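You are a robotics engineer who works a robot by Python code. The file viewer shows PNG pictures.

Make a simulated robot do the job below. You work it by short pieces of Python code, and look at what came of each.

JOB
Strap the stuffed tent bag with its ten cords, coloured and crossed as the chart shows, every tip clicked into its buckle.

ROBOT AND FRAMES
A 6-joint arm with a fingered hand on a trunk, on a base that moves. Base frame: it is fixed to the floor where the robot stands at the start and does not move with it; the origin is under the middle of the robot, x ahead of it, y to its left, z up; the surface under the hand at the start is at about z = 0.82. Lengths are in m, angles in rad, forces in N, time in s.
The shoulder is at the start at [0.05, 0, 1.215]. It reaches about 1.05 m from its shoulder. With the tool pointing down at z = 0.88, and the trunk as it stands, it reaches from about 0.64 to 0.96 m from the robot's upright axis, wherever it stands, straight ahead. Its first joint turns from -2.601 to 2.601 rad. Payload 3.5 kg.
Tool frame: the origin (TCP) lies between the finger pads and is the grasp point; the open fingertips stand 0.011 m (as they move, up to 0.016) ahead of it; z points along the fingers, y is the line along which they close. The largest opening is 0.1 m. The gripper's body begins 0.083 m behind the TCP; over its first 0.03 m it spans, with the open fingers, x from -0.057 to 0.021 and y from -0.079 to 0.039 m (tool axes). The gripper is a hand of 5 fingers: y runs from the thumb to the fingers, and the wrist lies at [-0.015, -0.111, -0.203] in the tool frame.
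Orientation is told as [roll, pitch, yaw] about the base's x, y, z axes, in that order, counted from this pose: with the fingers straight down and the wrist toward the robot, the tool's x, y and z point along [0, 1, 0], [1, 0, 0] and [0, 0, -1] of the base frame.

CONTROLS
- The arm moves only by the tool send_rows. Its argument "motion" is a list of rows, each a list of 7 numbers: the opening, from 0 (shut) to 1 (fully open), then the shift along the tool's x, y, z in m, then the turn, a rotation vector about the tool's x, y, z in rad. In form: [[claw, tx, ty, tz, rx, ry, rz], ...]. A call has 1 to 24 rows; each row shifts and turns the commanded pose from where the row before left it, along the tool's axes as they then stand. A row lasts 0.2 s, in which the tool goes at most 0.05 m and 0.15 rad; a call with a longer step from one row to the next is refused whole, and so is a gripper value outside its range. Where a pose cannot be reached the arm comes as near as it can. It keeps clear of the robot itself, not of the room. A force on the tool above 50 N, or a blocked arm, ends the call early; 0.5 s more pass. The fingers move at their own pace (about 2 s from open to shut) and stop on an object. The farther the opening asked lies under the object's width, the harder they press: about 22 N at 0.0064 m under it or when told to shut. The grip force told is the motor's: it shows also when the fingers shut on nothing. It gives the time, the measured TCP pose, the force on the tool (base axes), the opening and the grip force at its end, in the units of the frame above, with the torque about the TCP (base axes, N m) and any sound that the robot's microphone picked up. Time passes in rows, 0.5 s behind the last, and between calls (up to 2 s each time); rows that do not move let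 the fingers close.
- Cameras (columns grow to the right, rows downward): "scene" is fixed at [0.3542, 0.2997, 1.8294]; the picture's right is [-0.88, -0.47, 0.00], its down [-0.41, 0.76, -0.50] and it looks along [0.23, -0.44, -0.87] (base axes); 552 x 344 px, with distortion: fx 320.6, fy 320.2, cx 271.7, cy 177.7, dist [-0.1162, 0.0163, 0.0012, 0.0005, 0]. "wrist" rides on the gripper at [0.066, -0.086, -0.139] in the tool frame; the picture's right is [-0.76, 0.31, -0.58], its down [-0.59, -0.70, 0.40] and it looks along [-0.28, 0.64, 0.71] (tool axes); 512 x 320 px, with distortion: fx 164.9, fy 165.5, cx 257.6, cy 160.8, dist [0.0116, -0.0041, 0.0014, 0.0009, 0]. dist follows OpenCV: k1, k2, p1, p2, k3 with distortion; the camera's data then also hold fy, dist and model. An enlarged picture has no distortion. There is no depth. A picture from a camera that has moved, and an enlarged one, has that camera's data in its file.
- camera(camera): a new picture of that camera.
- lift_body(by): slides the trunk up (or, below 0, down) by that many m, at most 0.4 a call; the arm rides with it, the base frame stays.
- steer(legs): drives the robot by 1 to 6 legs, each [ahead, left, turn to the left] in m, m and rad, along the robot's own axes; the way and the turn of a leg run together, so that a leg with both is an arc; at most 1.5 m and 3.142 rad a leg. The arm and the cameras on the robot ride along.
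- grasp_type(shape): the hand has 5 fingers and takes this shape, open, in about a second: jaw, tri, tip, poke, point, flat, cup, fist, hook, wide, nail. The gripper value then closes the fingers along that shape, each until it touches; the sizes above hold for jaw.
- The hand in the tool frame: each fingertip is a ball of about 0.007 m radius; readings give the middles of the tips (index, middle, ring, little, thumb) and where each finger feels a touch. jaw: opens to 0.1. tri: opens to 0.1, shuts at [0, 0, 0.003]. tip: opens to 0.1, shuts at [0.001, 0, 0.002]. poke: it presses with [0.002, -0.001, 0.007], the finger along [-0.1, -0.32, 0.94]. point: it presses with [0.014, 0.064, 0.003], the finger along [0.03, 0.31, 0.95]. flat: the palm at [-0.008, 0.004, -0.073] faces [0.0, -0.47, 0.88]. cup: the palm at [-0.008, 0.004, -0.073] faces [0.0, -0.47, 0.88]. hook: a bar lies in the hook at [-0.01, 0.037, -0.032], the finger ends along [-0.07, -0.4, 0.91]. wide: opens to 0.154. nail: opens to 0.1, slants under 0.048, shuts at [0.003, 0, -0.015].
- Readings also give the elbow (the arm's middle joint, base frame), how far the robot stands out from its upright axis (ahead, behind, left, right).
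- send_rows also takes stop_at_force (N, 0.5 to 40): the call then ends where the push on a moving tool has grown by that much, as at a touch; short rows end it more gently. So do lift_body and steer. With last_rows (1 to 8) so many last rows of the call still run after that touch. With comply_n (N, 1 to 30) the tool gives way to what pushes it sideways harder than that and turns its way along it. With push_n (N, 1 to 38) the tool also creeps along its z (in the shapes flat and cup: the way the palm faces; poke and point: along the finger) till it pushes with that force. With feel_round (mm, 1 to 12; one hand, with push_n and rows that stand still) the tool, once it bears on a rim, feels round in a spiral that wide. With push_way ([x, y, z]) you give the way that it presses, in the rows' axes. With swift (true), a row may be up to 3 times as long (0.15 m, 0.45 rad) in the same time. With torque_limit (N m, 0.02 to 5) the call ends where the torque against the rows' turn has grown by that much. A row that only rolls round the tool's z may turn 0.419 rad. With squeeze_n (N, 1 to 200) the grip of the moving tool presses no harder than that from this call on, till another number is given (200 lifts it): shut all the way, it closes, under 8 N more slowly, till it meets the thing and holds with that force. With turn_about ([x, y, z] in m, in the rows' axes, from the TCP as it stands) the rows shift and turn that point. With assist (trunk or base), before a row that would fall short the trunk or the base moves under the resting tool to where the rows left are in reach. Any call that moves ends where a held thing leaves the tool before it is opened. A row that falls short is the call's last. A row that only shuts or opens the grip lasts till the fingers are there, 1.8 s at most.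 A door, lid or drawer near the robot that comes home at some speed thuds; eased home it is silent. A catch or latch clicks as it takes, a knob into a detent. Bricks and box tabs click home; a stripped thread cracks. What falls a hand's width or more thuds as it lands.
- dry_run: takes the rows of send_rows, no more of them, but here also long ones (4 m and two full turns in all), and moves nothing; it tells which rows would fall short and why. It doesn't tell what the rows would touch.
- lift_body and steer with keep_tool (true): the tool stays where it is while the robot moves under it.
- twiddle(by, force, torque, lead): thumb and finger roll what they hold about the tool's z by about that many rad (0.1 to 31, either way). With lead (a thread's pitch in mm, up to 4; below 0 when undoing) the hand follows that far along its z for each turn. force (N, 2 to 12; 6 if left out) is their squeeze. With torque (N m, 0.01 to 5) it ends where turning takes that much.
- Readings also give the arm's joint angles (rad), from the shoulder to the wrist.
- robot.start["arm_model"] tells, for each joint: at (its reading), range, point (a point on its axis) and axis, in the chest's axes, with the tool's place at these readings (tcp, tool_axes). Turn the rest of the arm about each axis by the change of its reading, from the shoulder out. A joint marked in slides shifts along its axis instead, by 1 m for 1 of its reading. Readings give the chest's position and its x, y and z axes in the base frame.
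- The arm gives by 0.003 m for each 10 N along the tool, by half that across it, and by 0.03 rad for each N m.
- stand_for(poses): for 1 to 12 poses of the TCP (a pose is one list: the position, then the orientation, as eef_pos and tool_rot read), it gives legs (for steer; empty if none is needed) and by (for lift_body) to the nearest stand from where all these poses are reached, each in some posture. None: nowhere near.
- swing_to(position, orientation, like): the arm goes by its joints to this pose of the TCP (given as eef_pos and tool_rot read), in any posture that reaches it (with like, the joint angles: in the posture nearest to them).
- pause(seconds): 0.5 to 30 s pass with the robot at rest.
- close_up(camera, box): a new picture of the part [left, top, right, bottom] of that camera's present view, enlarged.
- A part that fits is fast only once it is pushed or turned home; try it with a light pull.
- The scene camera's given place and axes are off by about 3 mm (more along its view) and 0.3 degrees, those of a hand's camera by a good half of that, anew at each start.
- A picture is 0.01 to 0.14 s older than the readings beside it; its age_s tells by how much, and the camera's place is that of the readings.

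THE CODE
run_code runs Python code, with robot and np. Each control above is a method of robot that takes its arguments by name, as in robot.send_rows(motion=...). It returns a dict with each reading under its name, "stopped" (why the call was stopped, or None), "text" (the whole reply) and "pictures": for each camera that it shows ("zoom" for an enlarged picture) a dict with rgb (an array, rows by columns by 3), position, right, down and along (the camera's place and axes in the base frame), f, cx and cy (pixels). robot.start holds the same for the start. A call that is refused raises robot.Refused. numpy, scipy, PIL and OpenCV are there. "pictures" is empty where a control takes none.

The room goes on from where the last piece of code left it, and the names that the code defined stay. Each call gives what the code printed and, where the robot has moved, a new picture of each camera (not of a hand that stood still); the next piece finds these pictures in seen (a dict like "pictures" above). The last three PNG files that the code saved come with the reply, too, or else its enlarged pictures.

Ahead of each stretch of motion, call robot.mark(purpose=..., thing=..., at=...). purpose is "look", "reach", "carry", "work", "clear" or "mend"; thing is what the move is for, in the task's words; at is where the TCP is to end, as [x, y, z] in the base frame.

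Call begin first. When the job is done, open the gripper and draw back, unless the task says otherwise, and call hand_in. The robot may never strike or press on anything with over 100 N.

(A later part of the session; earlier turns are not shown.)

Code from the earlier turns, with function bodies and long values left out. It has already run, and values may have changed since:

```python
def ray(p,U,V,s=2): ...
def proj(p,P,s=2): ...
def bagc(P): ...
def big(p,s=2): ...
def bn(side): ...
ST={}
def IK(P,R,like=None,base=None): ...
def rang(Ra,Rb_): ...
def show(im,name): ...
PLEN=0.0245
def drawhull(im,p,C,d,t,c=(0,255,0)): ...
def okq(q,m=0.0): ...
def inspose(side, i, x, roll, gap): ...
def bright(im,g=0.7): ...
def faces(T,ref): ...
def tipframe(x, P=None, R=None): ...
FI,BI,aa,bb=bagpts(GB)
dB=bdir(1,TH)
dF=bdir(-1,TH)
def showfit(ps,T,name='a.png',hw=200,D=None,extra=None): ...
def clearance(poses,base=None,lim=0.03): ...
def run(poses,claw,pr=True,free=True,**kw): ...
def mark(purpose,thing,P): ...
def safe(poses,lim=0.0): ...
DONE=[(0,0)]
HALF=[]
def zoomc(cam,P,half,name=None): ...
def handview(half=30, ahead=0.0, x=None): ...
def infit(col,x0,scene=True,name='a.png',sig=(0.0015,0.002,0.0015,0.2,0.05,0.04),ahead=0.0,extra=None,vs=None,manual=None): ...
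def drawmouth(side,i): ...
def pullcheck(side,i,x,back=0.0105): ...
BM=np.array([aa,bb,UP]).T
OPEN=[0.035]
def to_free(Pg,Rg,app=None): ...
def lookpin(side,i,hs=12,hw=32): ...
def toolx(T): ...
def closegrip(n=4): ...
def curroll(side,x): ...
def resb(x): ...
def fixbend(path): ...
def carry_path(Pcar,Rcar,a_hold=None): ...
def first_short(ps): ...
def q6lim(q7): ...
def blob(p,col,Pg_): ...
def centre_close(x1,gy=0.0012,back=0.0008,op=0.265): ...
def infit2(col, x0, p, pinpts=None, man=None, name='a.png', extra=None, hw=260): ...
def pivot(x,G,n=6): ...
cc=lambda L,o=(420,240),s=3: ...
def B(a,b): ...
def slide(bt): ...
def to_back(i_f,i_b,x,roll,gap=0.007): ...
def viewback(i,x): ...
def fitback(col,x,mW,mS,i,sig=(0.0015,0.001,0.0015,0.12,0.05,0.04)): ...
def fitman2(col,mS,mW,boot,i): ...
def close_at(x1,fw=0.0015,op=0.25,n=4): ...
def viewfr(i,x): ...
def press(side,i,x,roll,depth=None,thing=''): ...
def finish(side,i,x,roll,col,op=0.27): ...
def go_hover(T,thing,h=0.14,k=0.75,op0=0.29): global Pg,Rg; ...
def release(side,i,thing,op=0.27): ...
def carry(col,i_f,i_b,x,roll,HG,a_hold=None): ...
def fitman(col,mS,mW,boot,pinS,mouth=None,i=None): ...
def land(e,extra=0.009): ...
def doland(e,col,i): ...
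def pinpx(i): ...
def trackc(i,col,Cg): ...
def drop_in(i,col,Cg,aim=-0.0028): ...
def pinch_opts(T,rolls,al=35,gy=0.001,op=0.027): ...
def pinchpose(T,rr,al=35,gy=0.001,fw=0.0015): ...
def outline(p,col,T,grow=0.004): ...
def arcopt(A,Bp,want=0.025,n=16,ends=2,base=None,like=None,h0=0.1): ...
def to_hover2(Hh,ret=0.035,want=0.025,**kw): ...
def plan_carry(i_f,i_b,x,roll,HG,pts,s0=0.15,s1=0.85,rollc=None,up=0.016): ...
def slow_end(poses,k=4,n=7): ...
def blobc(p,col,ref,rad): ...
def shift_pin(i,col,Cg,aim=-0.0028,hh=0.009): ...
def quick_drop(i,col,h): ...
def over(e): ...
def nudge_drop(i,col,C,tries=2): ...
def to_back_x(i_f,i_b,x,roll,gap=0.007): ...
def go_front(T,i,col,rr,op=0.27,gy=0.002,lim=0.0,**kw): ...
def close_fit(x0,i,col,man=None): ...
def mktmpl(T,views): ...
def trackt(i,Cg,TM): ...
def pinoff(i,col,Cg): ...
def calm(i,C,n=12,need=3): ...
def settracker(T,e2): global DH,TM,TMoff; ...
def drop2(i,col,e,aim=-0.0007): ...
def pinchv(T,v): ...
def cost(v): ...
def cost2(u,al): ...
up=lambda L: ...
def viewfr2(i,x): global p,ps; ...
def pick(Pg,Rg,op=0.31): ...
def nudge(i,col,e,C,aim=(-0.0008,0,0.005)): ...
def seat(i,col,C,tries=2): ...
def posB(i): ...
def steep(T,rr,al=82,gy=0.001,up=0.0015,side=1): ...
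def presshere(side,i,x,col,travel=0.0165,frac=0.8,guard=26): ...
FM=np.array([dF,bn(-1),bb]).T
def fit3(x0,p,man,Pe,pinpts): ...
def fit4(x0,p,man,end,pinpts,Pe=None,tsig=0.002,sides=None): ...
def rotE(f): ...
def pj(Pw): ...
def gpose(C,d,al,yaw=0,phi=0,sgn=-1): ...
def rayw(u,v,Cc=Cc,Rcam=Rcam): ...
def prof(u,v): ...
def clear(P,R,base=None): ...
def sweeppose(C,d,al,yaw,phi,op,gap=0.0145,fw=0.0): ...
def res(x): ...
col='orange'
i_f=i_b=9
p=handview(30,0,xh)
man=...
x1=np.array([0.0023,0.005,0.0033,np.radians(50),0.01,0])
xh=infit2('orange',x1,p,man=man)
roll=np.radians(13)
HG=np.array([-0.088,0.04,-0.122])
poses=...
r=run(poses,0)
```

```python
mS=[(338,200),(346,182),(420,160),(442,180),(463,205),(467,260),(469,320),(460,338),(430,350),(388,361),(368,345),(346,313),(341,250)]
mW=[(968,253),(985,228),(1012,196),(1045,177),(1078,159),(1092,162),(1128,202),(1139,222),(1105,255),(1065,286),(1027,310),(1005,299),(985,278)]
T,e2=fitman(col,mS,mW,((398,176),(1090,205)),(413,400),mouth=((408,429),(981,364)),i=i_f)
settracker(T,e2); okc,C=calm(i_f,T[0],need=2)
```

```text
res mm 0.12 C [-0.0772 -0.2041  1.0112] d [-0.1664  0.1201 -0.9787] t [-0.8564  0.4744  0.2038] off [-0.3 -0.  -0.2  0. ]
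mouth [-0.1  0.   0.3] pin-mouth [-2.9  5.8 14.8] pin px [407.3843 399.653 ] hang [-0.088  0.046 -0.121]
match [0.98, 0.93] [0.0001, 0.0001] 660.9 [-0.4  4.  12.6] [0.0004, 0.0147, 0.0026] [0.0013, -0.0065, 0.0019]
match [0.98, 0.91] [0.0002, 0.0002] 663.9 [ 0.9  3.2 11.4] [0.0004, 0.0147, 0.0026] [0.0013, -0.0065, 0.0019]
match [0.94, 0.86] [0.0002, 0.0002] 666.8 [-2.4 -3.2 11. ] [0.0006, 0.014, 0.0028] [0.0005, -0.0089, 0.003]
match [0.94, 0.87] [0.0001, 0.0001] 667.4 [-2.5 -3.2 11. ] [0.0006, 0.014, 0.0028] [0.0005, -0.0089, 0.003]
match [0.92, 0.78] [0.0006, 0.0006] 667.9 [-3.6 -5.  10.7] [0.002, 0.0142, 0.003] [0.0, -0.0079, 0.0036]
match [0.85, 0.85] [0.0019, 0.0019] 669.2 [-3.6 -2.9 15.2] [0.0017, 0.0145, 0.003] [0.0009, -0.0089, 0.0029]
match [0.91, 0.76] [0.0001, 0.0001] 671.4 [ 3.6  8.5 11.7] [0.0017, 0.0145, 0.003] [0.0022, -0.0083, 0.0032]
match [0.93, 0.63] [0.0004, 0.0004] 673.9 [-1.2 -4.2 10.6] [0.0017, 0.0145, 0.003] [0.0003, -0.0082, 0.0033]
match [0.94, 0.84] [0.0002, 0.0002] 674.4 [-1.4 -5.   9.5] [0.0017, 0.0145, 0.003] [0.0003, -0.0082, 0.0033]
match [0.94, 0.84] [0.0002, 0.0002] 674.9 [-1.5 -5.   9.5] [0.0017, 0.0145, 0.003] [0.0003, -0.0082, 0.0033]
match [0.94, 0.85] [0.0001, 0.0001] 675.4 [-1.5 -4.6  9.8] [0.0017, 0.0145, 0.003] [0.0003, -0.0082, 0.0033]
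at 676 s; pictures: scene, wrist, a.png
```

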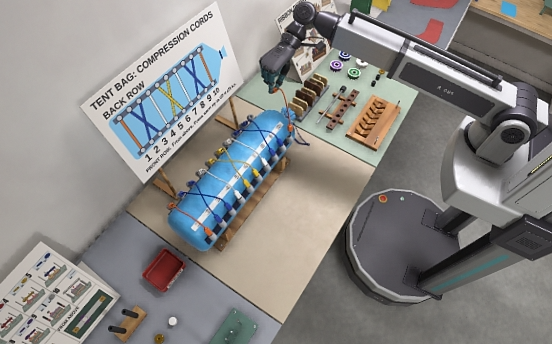

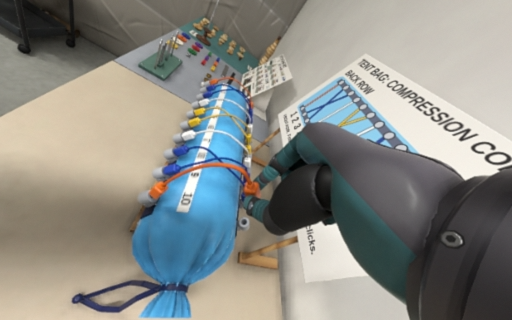

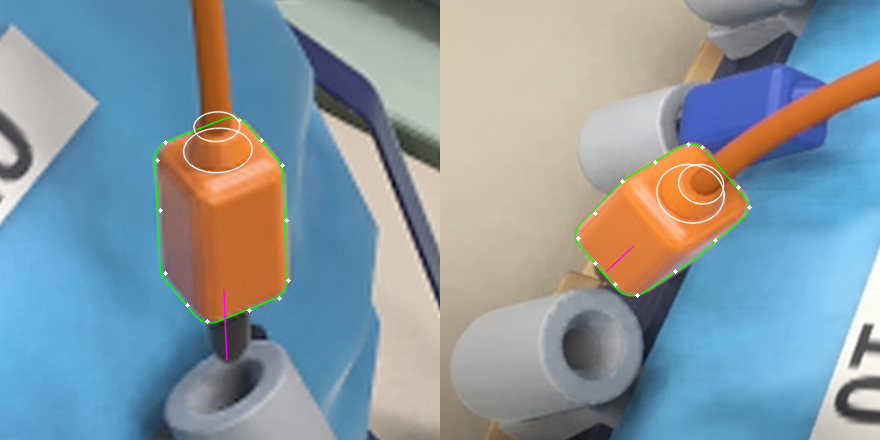

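```python
print(seat(i_f,col,C)); Ts,Tw=lookpin(-1,i_f,hs=14,hw=36)
```

```text
match [0.94, 0.85] [0.0001, 0.0001] pin-mouth [-1.5 -4.6  9.8]
t 676.6 P [ 0.0089 -0.2438  1.1029] F [0.1 0.  0.7] ff 22.2 q [ 0.164  0.813 -1.426 -1.216] err [ 1.3 -1.3 -0.6] 0.001 touch [True, False, False, False, True] []
match [0.94, 0.87] [0.0002, 0.0002] 677.3 [-0.9 -1.   4.6] [0.0017, 0.0145, 0.003] [0.0003, -0.0082, 0.0033]
match [0.94, 0.87] [0.0002, 0.0002] 677.8 [-0.8 -1.1  4.5] [0.0017, 0.0145, 0.003] [0.0003, -0.0082, 0.0033]
match [0.94, 0.87] [0.0002, 0.0002] 678.3 [-0.8 -1.1  4.5] [0.0017, 0.0145, 0.003] [0.0003, -0.0082, 0.0033]
match [0.94, 0.87] [0.0002, 0.0002] pin-mouth [-0.8 -1.1  4.5]
t 679.6 P [ 0.0106 -0.2417  1.089 ] F [-0.5  0.  -0.3] ff 22.1 q [ 0.166  0.815 -1.41  -1.234] err [-0.5 -0.1 -0.5] 0.001 touch [True, False, False, False, True] []
True
at 680 s; pictures: scene, wrist, a.png
```

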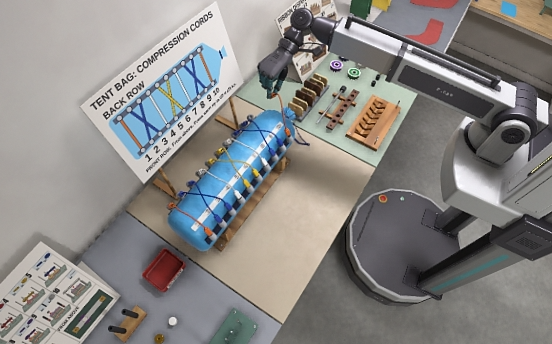

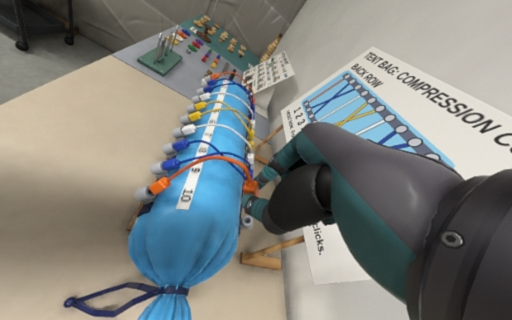

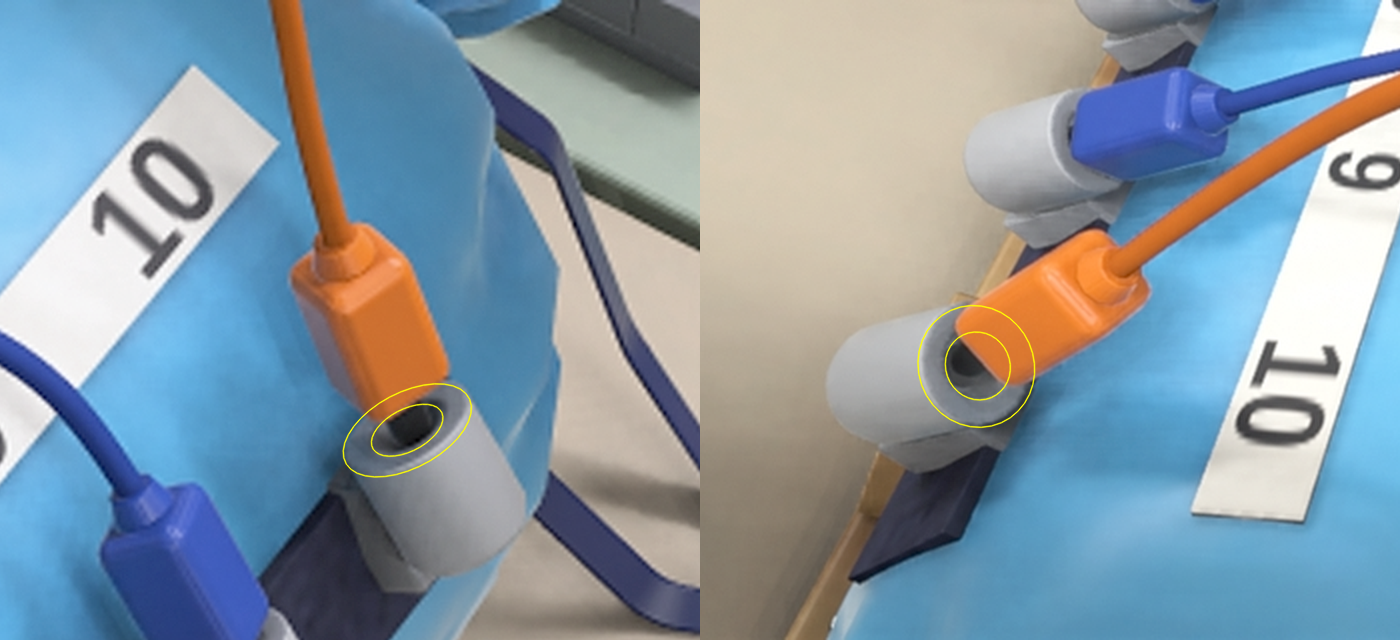

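```python
t=ST['r']['touch']; print(t[0],t[4]); x1=xh.copy(); x1[1]=(t[0][1]+t[4][1])/2; x1[0]-=0.0005; x1[2]+=0.001
vW=handview(30,0,x1); x2=infit('orange',x1,vs=[vW,zoomc('scene',tipframe(x1)[0],11)],sig=(0.002,0.001,0.002,0.12,0.1,0.1))
im=bright(big(vW),0.85); drawhull(im,vW,*tipframe(x2)); show(im,'b.png')
```

```text
[0.0017, 0.0114, 0.0032] [0.0024, -0.0031, 0.003]
fit rms 1.3 pts [(49, 24), (62, 34)] off [0.  0.  1.2 1. ]
in hand [4.4 4.7 2.9] [47.  -2.8 -1.1] pin [-12.3   3.5  20.8]
at 680 s; pictures: a.png, b.png
```

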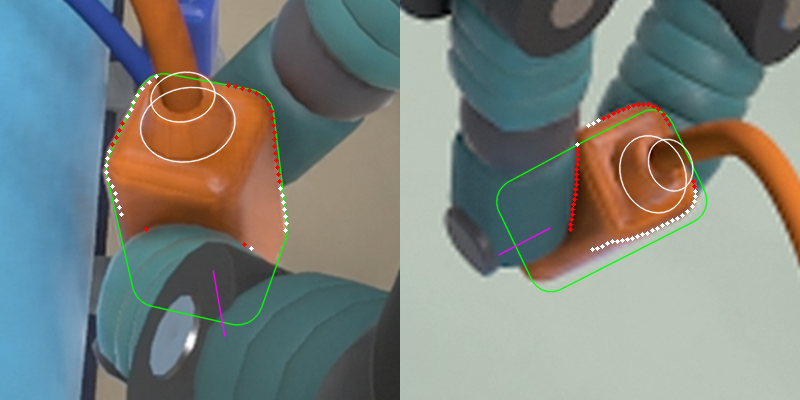

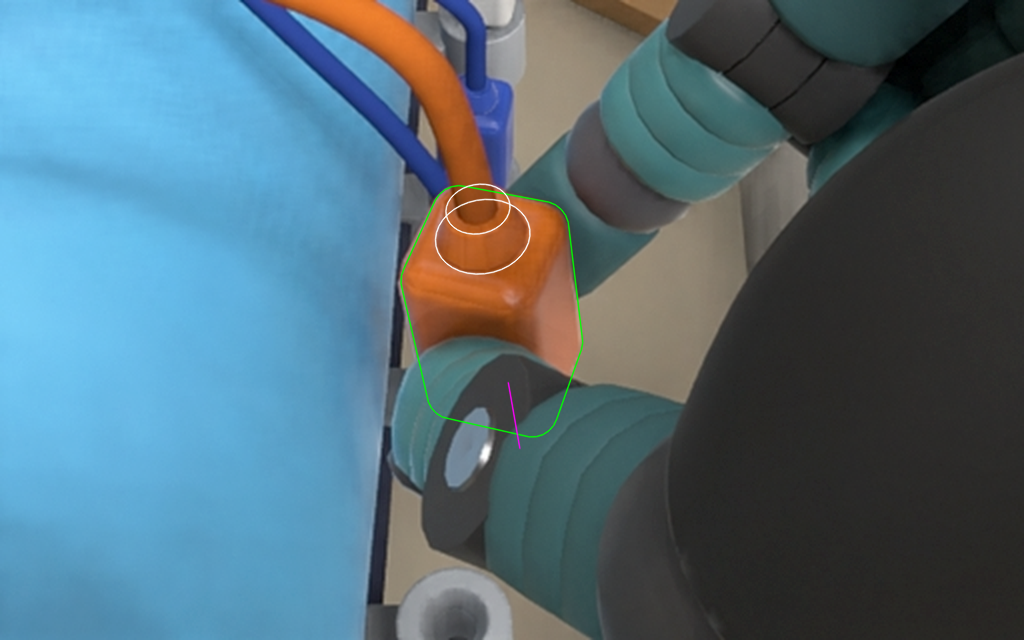

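```python
xh=x2.copy(); xh[4]=np.radians(-1.5); xh[5]=0; xh[1]=0.0045; _,d_,t_=tipframe(xh,np.zeros(3),np.eye(3)); xh[:3]+=t_*0.0015; roll=np.radians(10)
poses=to_back(i_f,i_b,xh,roll)
if safe(poses):
    mark('carry','orange tip to back buckle 10',poses[-1][0]); r=run(poses,0); viewback(i_b,xh)
    vS2=zoomc('scene',BI[i_b]-dB*0.012,9); im=bright(big(vS2),0.75); im2=im.copy(); drawhull(im2,vS2,*tipframe(xh)); drawmouth(1,i_b)(im2,vS2); show(np.hstack([im[:,200:900],im2[:,200:900]]),'b.png')
    for nm,v in(('dB',dB),('n',bn(1)),('b',bb)): print(nm,(proj(vS2,BI[i_b]+v*0.001)-proj(vS2,BI[i_b])).round(1))
```

```text
chord [np.float64(0.12), np.float64(0.119), np.float64(0.117), np.float64(0.115), np.float64(0.115), np.float64(0.116), np.float64(0.117)]
n 7 bad [] min [ 1.525  0.176  0.788 -1.525 -1.254] max [ 1.64   0.273  0.817 -1.421 -1.235] maxstep 0.03
clear {'bag': (13, 'ttip', 6), 'buckle': (22, 'itip', 6), 'blocks': (23, 'itip', 6), 'cords': (28, 'imid', 6), 'end': (13, 'ttip', 6)}
t 681.4 P [ 0.0666 -0.2112  0.9995] F [0.6 0.1 1. ] ff 21.7 q [ 0.276  0.787 -1.518 -1.253] err [ 1.2  0.7 -0.5] 0.002 touch [True, False, False, False, True] []
309 117; 365 157; [-6.6  0.3  0.3] [0.0022, 0.0102, 0.0029] [0.003, -0.0032, 0.0026]
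dB [-2.7  2.8]
n [-5.6 -5.4]
b [-4.5  4.9]
at 681 s; pictures: scene, wrist, a.png, b.png
```

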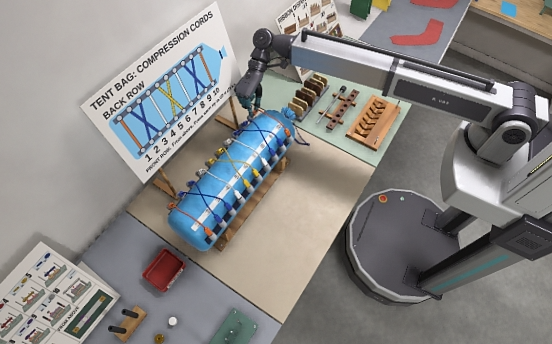

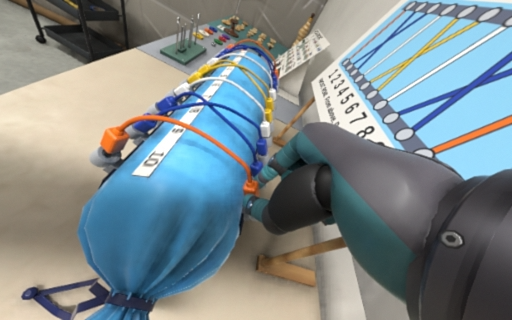

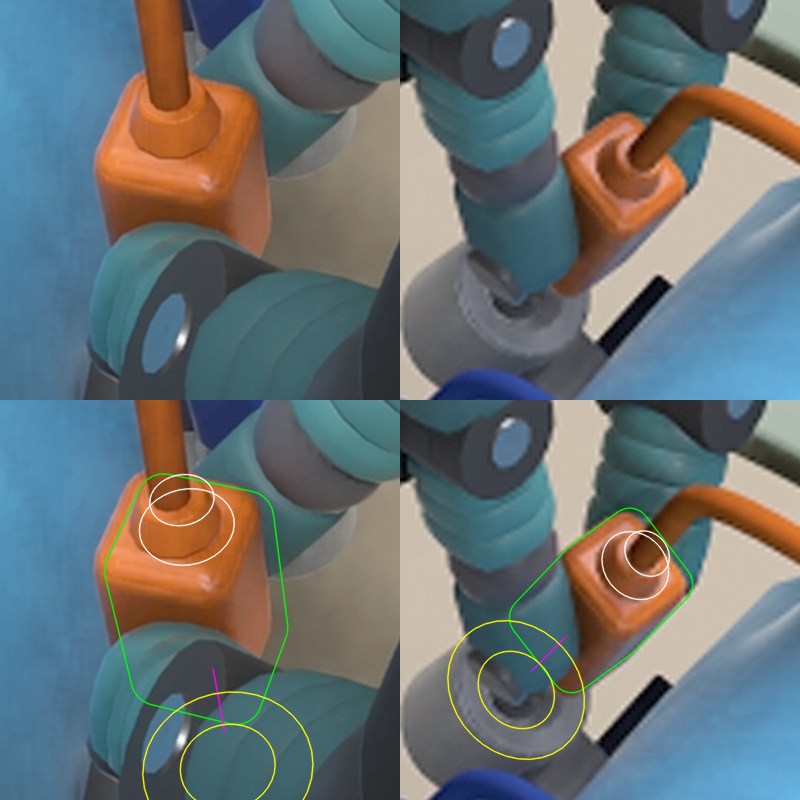

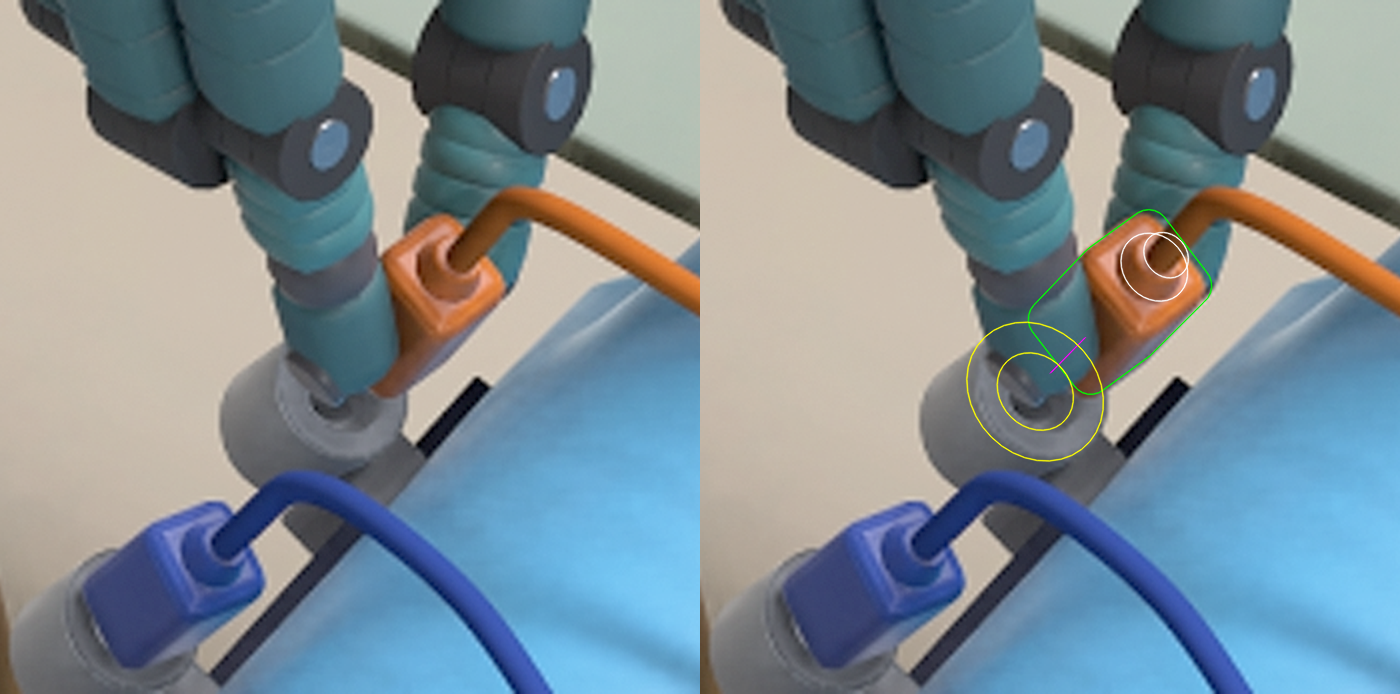

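```python
xh[:3]+=t_*0.0007+np.array([0,0.0005,0])
mark('work','press orange tip into back buckle 10',inspose(1,i_b,xh,roll,-0.0125)[0])
r=run([inspose(1,i_b,xh,roll,g) for g in(0.004,0.001,-0.002,-0.005,-0.0075,-0.0075,-0.0075)],0,free=False,stop_at_force=12)
print(r['stopped'],(np.array(r.get('mean force',r['ft_force']))@np.array([dB,bn(1),bb]).T).round(1),r['fingertips'][0],r['fingertips'][4]); viewback(i_b,xh)
```

```text
t 683.0 P [ 0.0723 -0.2133  0.9898] F [-2.12 -0.33  5.75] ff 22.1 q [ 0.281  0.789 -1.51  -1.265] err [ 0.1 -0.9  2.8] 0.003 touch [True, False, False, False, True] []
None [-6.   1.1 -0.5] [0.002, 0.0157, 0.0031] [0.0017, -0.0085, 0.002]
317 114; 356 150; [ 5.2  1.6 -0.9] [0.0015, 0.0102, 0.0031] [0.0016, -0.0027, 0.0035]
at 683 s; pictures: scene, wrist, a.png
```

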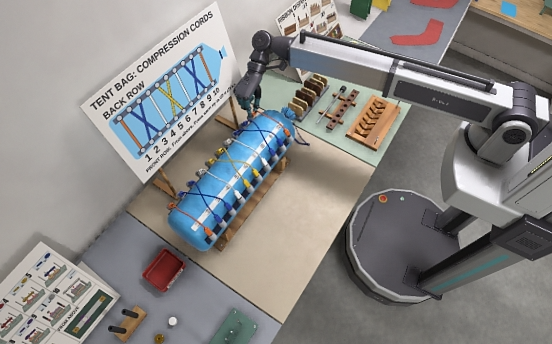

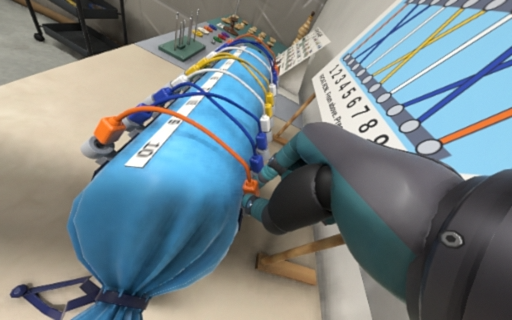

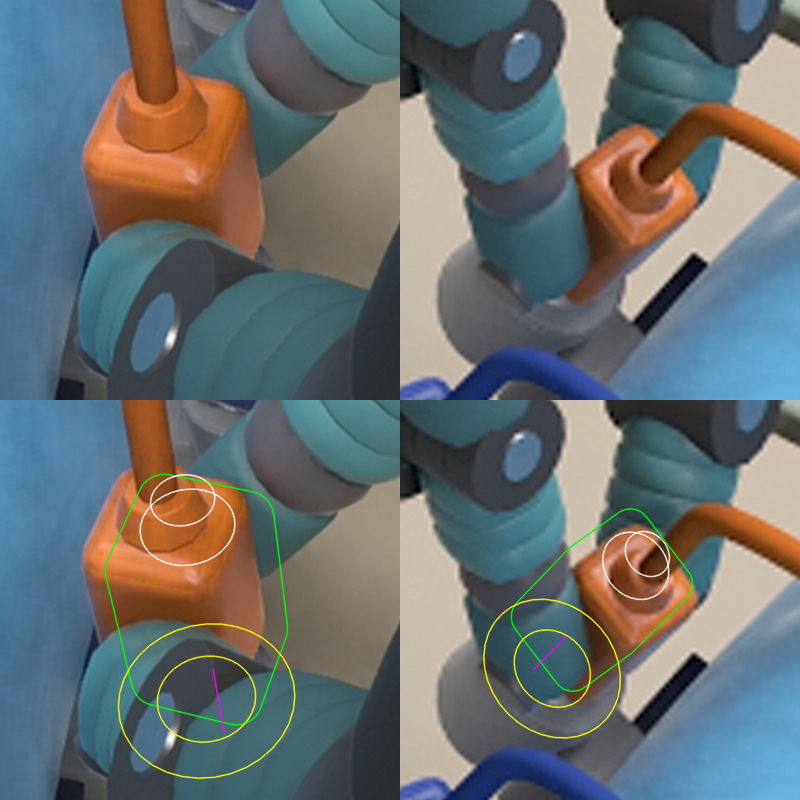

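```python
P0,Rc=ST['cmd']; lat=bn(1)*0.0004
r=run([(P0+lat+dB*s,Rc) for s in(0.003,0.006,0.009,0.0128,0.0128,0.0128)],0,free=False,stop_at_force=20)
print(r['stopped'],r.get('heard'),(np.array(r.get('mean force',r['ft_force']))@np.array([dB,bn(1),bb]).T).round(1),r['fingertips'][0],r['fingertips'][4])
ok=False
if 'snap' in str(r.get('heard')):
    f=pullcheck(1,i_b,xh,0.0125)
    if f>1.5: release(1,i_b,col,0.28); ok=True
if ok: Ts,Tw=lookpin(-1,i_f,hs=14,hw=44)
else: viewback(i_b,xh)
```

```text
t 684.6 P [ 0.0755 -0.2127  0.9831] F [-8.09  1.3  15.49] ff 22.3 q [ 0.29   0.796 -1.508 -1.274] err [-3.3  0.   7. ] 0.009 touch [True, False, False, False, True] ['heard: snap']
None snap [-17.5   0.7   0.5] [0.0013, 0.0139, 0.0027] [0.0061, -0.0074, 0.0021]
pull: pin [9.5 0.2 0.9] F [ 3.3 -1.2 -0.7] None
t 687.8 P [ 0.0734 -0.212   0.9867] F [-0.09 -0.07 -0.96] ff 0.0 q [ 0.283  0.789 -1.506 -1.267] err [ 0.8  0.3 -0.3] 0.003 touch [] []
at 688 s; pictures: scene, wrist, a.png
```

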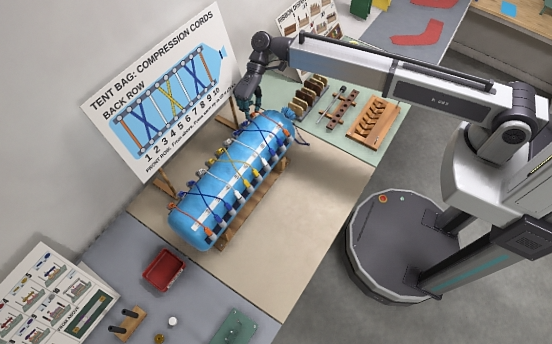

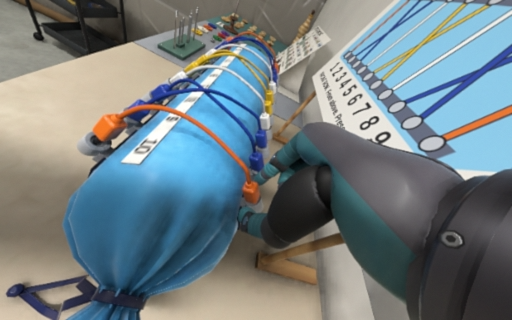

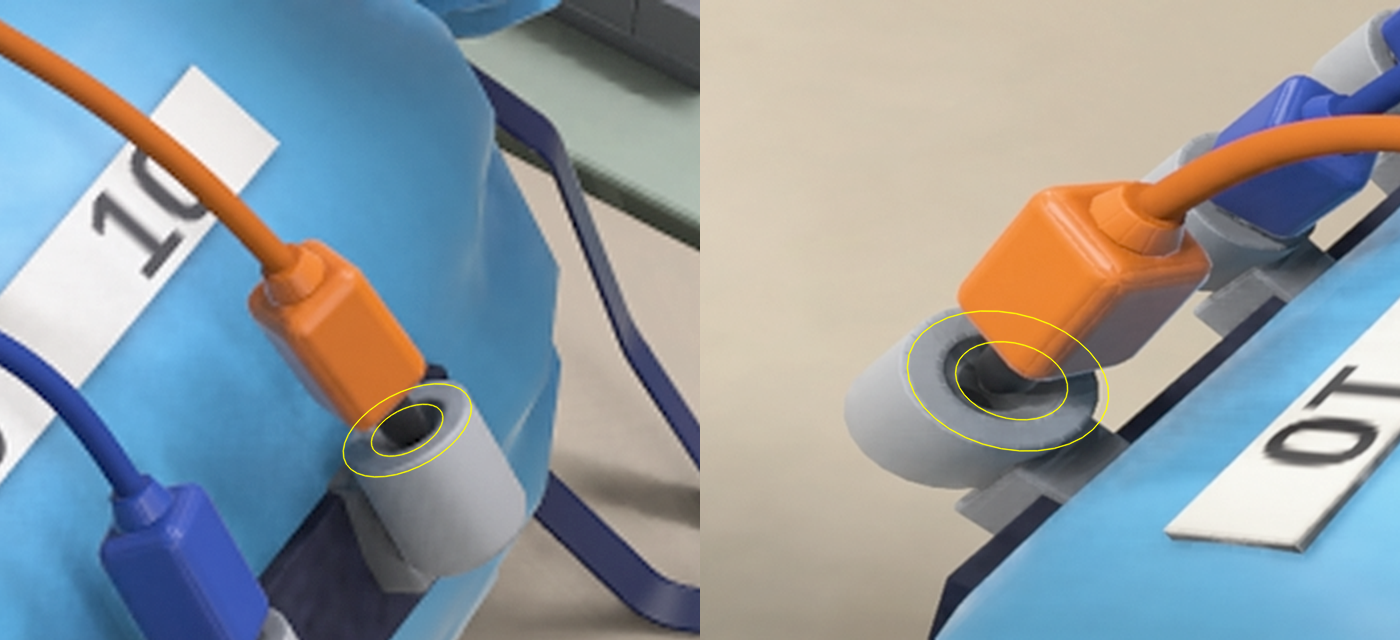

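```python
mS=[(248,300),(256,286),(300,243),(316,239),(350,262),(385,303),(420,352),(427,370),(410,392),(380,420),(360,431),(335,415),(295,372),(262,330)]
mW=[(957,298),(968,275),(1000,237),(1030,200),(1048,186),(1090,182),(1125,181),(1200,250),(1210,275),(1180,310),(1135,358),(1090,372),(1035,380),(1010,365),(980,332)]
T=fitman2('orange',mS,mW,((284,262),(1155,203)),i_f)
tt=faces(T,bn(-1)); print('r0',np.degrees(np.arctan2(tt@bb,tt@bn(-1))))
for al in(35,45):
    for rr in(0,8,15,22):
        P,R=pinchpose(T,rr,al=al,gy=0.002); q=IK(P,R,like=np.array([-0.2,1.5,0,0.05,0.3,-1,-1.3])); OPEN[0]=0.026; print(al,rr,q.round(3),okq(q),IK(P+dF*0.015,R)[3].round(3),end=' '); clearance([(P,R),(P+dF*0.007,R)],lim=0.012)
```

```text
res mm 0.07 C [-0.0692 -0.2026  0.9911] d [-0.4531 -0.1948 -0.8699] t [-0.8504  0.3872  0.3562] off [ 0.2  0.   0.1 -0. ]
pin [ 3.   0.6 -0.4] tilt 11.5
r0 22.946326303277594
35 0 [-0.245  1.538  0.     0.043  0.429 -1.051 -1.632] True 0.037 clear {'bag': (10, 'itip', 1), 'buckle': (8, 'itip', 1), 'blocks': (9, 'itip', 1), 'end': (10, 'itip', 1)}
35 8 [-0.297  1.543  0.     0.038  0.264 -0.993 -1.439] True 0.032 clear {'bag': (8, 'itip', 1), 'buckle': (8, 'itip', 1), 'blocks': (5, 'imid', 1), 'end': (8, 'itip', 1)}
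35 15 [-0.343  1.544  0.     0.037  0.106 -0.967 -1.256] True 0.031 clear {'bag': (6, 'itip', 1), 'buckle': (8, 'itip', 1), 'blocks': (1, 'imid', 1), 'cords': (8, 'imid', 0), 'end': (6, 'itip', 1)}
35 22 [-0.388  1.542  0.     0.04  -0.056 -0.965 -1.069] True 0.034 clear {'bag': (4, 'itip', 1), 'buckle': (8, 'itip', 1), 'blocks': (-4, 'imid', 1), 'cords': (3, 'imid', 0), 'end': (4, 'itip', 1)}
45 0 [-0.233  1.559  0.     0.077  0.428 -1.215 -1.529] True 0.07 clear {'bag': (10, 'itip', 1), 'buckle': (8, 'itip', 1), 'blocks': (8, 'imid', 1), 'end': (10, 'itip', 1)}
45 8 [-0.275  1.565  0.     0.07   0.298 -1.158 -1.363] True 0.063 clear {'bag': (8, 'itip', 1), 'buckle': (8, 'itip', 1), 'blocks': (3, 'imid', 1), 'cords': (10, 'imid', 0), 'end': (8, 'itip', 1)}
45 15 [-0.314  1.568  0.     0.067  0.174 -1.126 -1.207] True 0.061 clear {'bag': (6, 'itip', 1), 'buckle': (8, 'itip', 1), 'blocks': (-1, 'imid', 1), 'cords': (6, 'imid', 0), 'end': (6, 'itip', 1)}
45 22 [-0.353  1.568  0.     0.067  0.043 -1.112 -1.046] True 0.061 clear {'bag': (4, 'itip', 1), 'buckle': (8, 'itip', 1), 'blocks': (-5, 'imid', 1), 'cords': (1, 'imid', 0), 'end': (4, 'itip', 1)}
at 688 s; pictures: a.png
```

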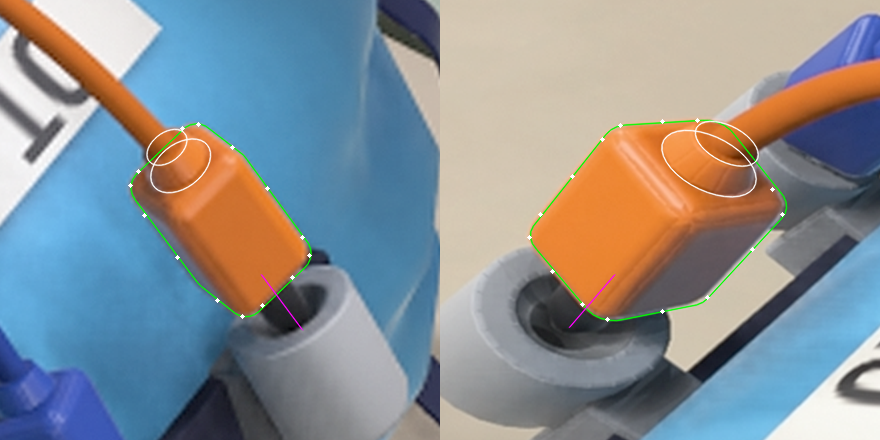

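```python
Pg,Rg=pinchpose(T,12,al=42,gy=0.002,fw=0.002); OPEN[0]=0.025; poses=fixbend(to_free(Pg,Rg))
steps=[round(rang(a[1],b[1]),3) for a,b in zip([ST['cmd']]+poses[:-1],poses)]; print(steps)
if safe(poses,0.0) and max(steps)<0.149:
    mark('reach','orange tip standing in front buckle 10',Pg); r=run(poses,[0.28]+[0.25]*(len(poses)-1))
    x0=toolx(T); print(x0[:3]*1000,np.degrees(x0[3:]),r['fingertips'][0],r['fingertips'][4]); p=viewfr(i_f,x0)
```

```text
[0.015, 0.134, 0.114, 0.095, 0.091, 0.095, 0.115, 0.073, 0.0, 0.0, 0.0, 0.0]
n 12 bad [] min [ 1.55   0.052  0.196 -1.535 -1.293] max [ 1.673  0.282  0.777 -1.089 -1.249] maxstep 0.11
clear {'bag': (8, 'itip', 11), 'buckle': (13, 'itip', 11), 'blocks': (3, 'imid', 11), 'cords': (8, 'imid', 11), 'end': (8, 'itip', 11)}
t 690.6 P [-0.0702 -0.2039  0.9927] F [-0.1  1.1  0.2] ff 0.0 q [ 0.061  0.215 -1.091 -1.295] err [0.3 0.2 0.1] 0.004 touch [] []
[-0.572   1.9249  1.3807] [137.9132   0.0205  10.92  ] [0.0002, 0.0205, 0.004] [0.0004, -0.0209, 0.0031]
at 691 s; pictures: scene, wrist, a.png
```

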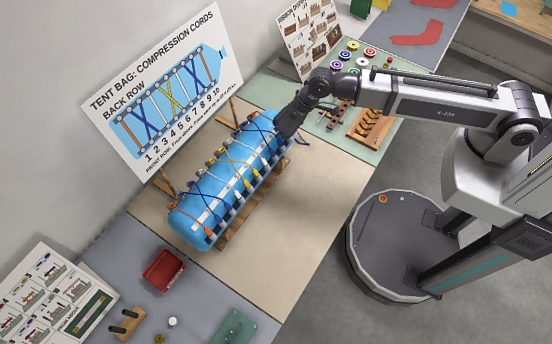

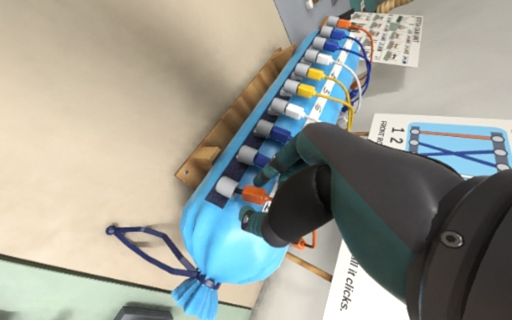

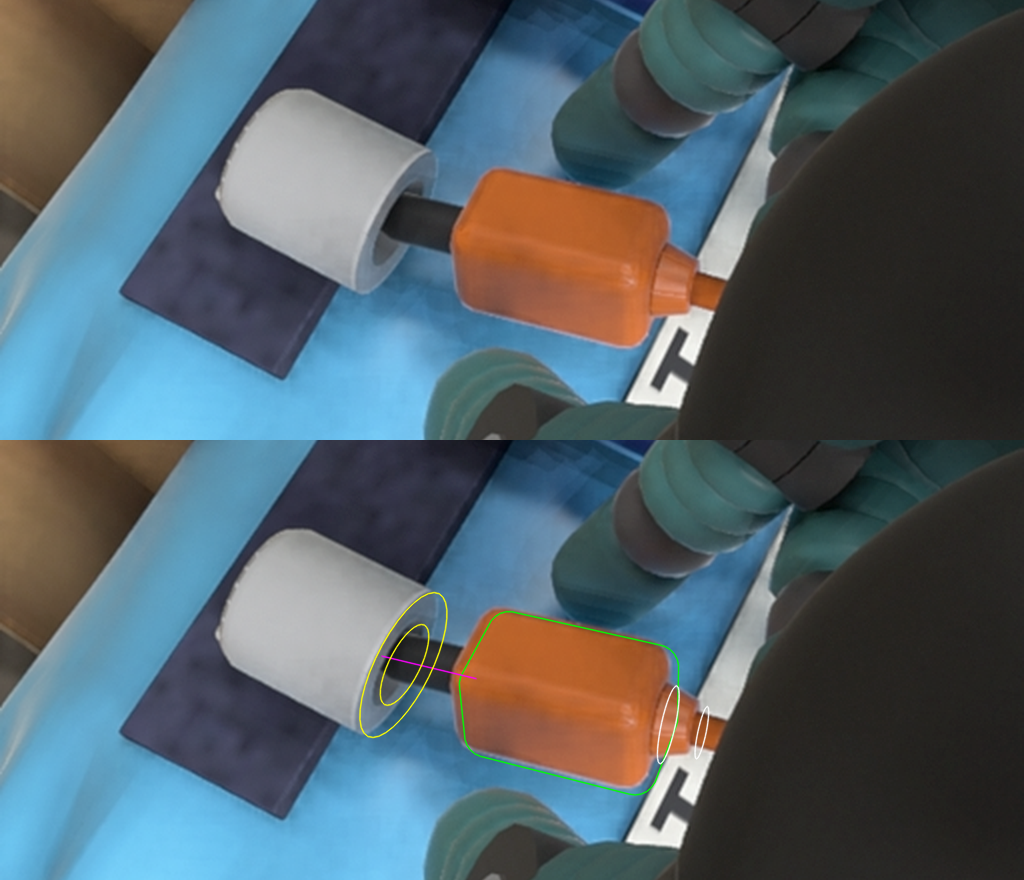

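```python
r=run([ST['cmd']]*2,[0.18,0.18],free=False); r=closegrip(); t=r['touch']; print(r['fingertips'][0],r['fingertips'][4],(np.array(r['mean force'])@FM).round(1))
x2=x0.copy(); x2[:3]+=tipframe(x0,np.zeros(3),np.eye(3))[1]*0.001; x2[1]=(t[0][1]+t[4][1])/2; x2[5]=0.05; p=viewfr(i_f,x2)
ps=zoomc('scene',FI[i_f]-dF*0.015,14); im=bright(big(ps),0.7); drawhull(im,ps,*tipframe(x2)); drawmouth(-1,i_f)(im,ps); show(im,'b.png')
```

```text
t 691.6 P [-0.0703 -0.204   0.9929] F [-0.04  0.19 -0.24] ff 0.1 q [ 0.061  0.215 -1.091 -1.293] err [0.1 0.1 0.3] 0.003 touch [] []
t 693.7 P [-0.0703 -0.2037  0.9929] F [0.02 0.32 0.04] ff 21.9 q [ 0.061  0.215 -1.091 -1.293] err [0.2 0.3 0.3] 0.003 touch [True, False, False, False, True] []
touch ([0.0007, 0.0104, 0.0027], [0.0001, -0.0041, 0.0028])
[0.0008, 0.0127, 0.0029] [-0.0003, -0.0087, 0.0013] [-0.   0.   0.3]
at 694 s; pictures: scene, wrist, a.png, b.png
```

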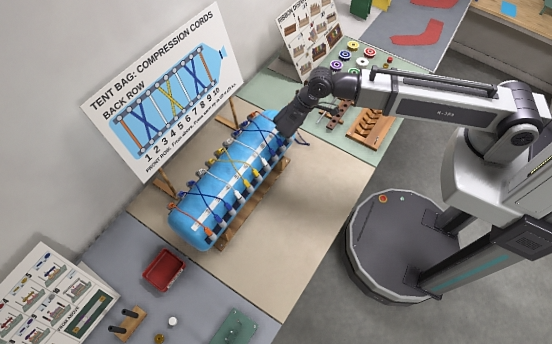

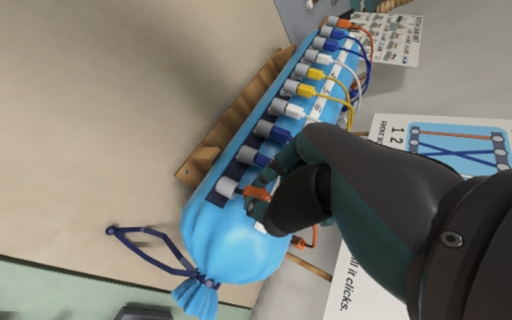

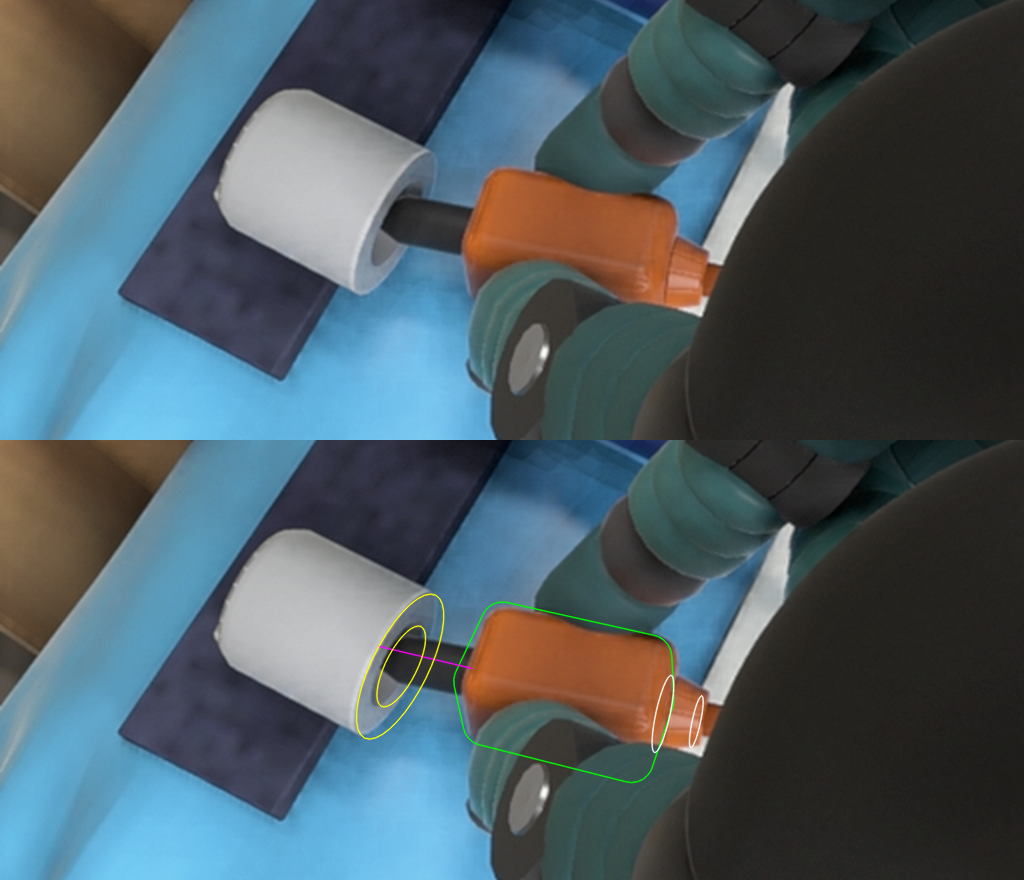

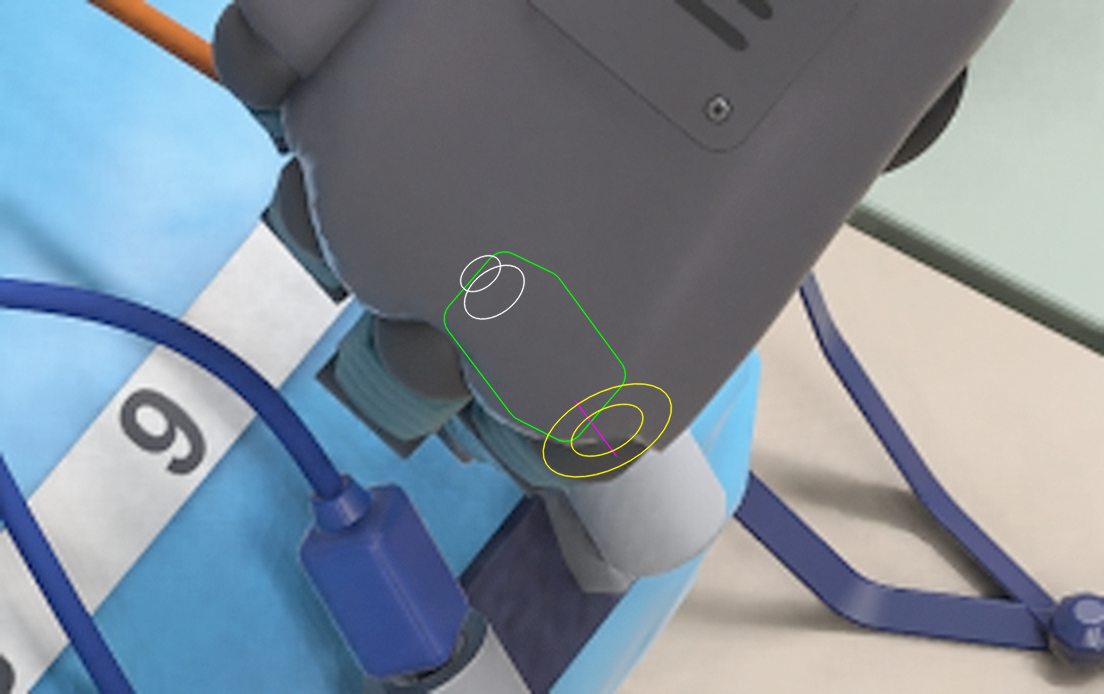

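```python
man=[(u,v+100) for u,v in[(462,247),(467,222),(477,195),(487,176),(500,168),(530,171),(645,194),(668,199),(677,215),(677,235),(465,270),(471,292)]]
x3=fit4(x2,p,man,(381,315),[(410,320),(465,329),(712,378)],tsig=0.002)
o,dr=ray(p,396,323); dr=dr/np.linalg.norm(dr); Mw=o+dr*((FI[i_f]-o)@dr); T3=tipframe(x3)
print('mouth off',((Mw-FI[i_f])@FM*1000).round(1),'pin',(T3[0]+T3[1]*PLEN-Mw)@FM*1000,T3[1]@FM,np.degrees(curroll(-1,x3)),'before',T[1]@FM)
showfit([p],T3,'a.png',hw=260,extra=drawmouth(-1,i_f))
```

```text
rms 0.58 [-0.7  3.6  2.1] [139.3   3.4  -5.4] sd [0.3 0.4 0.7 1.4 0.9 3.3] grip [ 1.3  0.3 -0.3]
mouth off [ 0.7  0.3 -0. ] pin [2.4    0.2886 0.0572] [ 0.9694 -0.0041 -0.2453] 7.030049151142589 before [ 0.9799 -0.0426 -0.1948]
at 694 s; pictures: a.png
```

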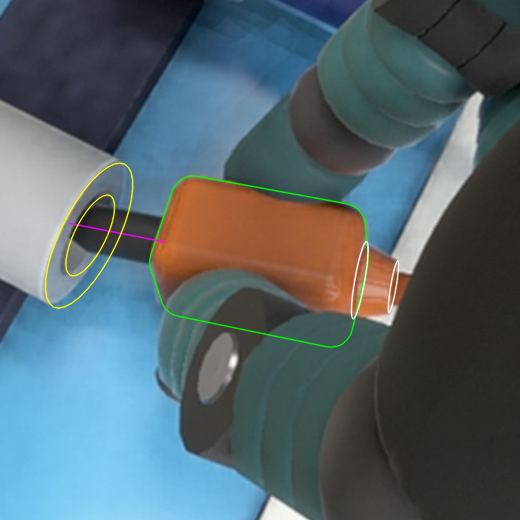

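```python
P0,Rc=ST['cmd']; C,d,t=tipframe(x3,P0,Rc); E=C+d*PLEN; w=np.cross(d,dF); w*=np.arcsin(np.linalg.norm(w))/np.linalg.norm(w); lat=FM@np.array([0,-0.0002,0.0])
P1,R1=rotE(1.0); OPEN[0]=0.0135
poses=[rotE(0.3),rotE(0.7),(P1+dF*0.001,R1),(P1+dF*0.003,R1),(P1+dF*0.0048,R1),(P1+dF*0.0048,R1),(P1+dF*0.0048,R1)]
if safe(poses+[(P1+dF*0.010,R1)],0.0) and okq(IK(P1+dF*0.018,R1)):
    mark('work','press orange tip into front buckle 10',P1+dF*0.010)
    r=run(poses,0,free=False,stop_at_force=12)
    print(r['stopped'],(np.array(r.get('mean force',r['ft_force']))@FM).round(1),r['fingertips'][0],r['fingertips'][4]); p=viewfr(i_f,x3)
```

```text
n 8 bad [] min [ 1.516  0.033  0.271 -1.06  -1.287] max [ 1.555  0.053  0.412 -0.966 -1.277] maxstep 0.08
clear {'bag': (8, 'itip', 7), 'buckle': (4, 'itip', 7), 'blocks': (8, 'imid', 0), 'cords': (12, 'imid', 0), 'end': (8, 'itip', 7)}
t 695.3 P [-0.0747 -0.2091  0.9898] F [2.49 0.82 3.57] ff 21.6 q [ 0.037  0.41  -0.974 -1.278] err [-2.   1.4  1.5] 0.003 touch [True, False, False, False, True] []
None [-4.3 -0.3  1.1] [0.0006, 0.014, 0.003] [-0.0001, -0.0083, 0.0021]
at 695 s; pictures: scene, wrist, a.png
```

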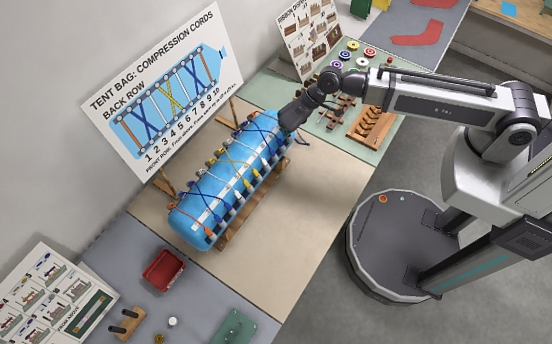

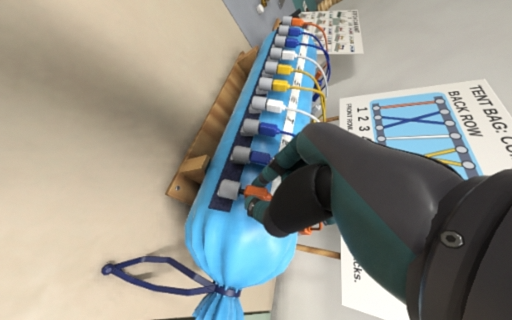

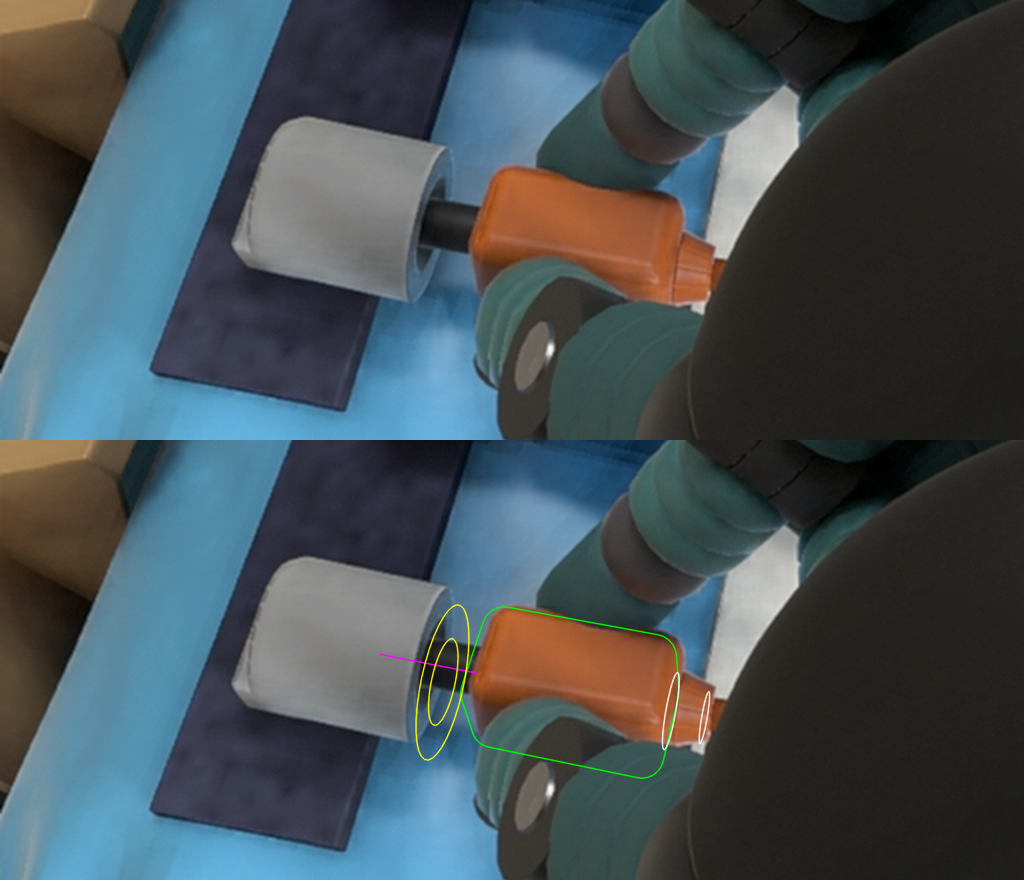

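```python
P0,Rc=ST['cmd']; lat=bb*0.0003
r=run([(P0+lat+dF*s,Rc) for s in(0.003,0.006,0.009,0.0128,0.0128,0.0128)],0,free=False,stop_at_force=20)
print(r['stopped'],r.get('heard'),(np.array(r.get('mean force',r['ft_force']))@FM).round(1),r['fingertips'][0],r['fingertips'][4])
ok=False
if 'snap' in str(r.get('heard')):
    f=pullcheck(-1,i_f,x3,0.0125)
    if f>1.5: release(-1,i_f,col,0.28); ok=True; HALF.clear(); DONE.append((9,9))
print(ok); p=viewfr(i_f,x3)
```

```text
t 696.7 P [-0.0784 -0.2094  0.9815] F [ 7.43  0.06 13.55] ff 22.2 q [ 0.033  0.414 -0.949 -1.276] err [0.5 0.6 4.3] 0.011 touch [True, False, False, False, True] ['heard: snap']
None snap [-15.4   0.4   0.8] [0.0015, 0.0146, 0.003] [-0.0029, -0.0069, 0.0006]
pull: pin [11.8  0.9 -0.1] F [ 1.7  2.4 -1.2] None
t 699.5 P [-0.0735 -0.21    0.9887] F [-0.77 -0.26 -1.6 ] ff 0.0 q [ 0.037  0.407 -0.972 -1.272] err [-0.8  0.1  0.6] 0.002 touch [] []
True
at 700 s; pictures: scene, wrist, a.png
```

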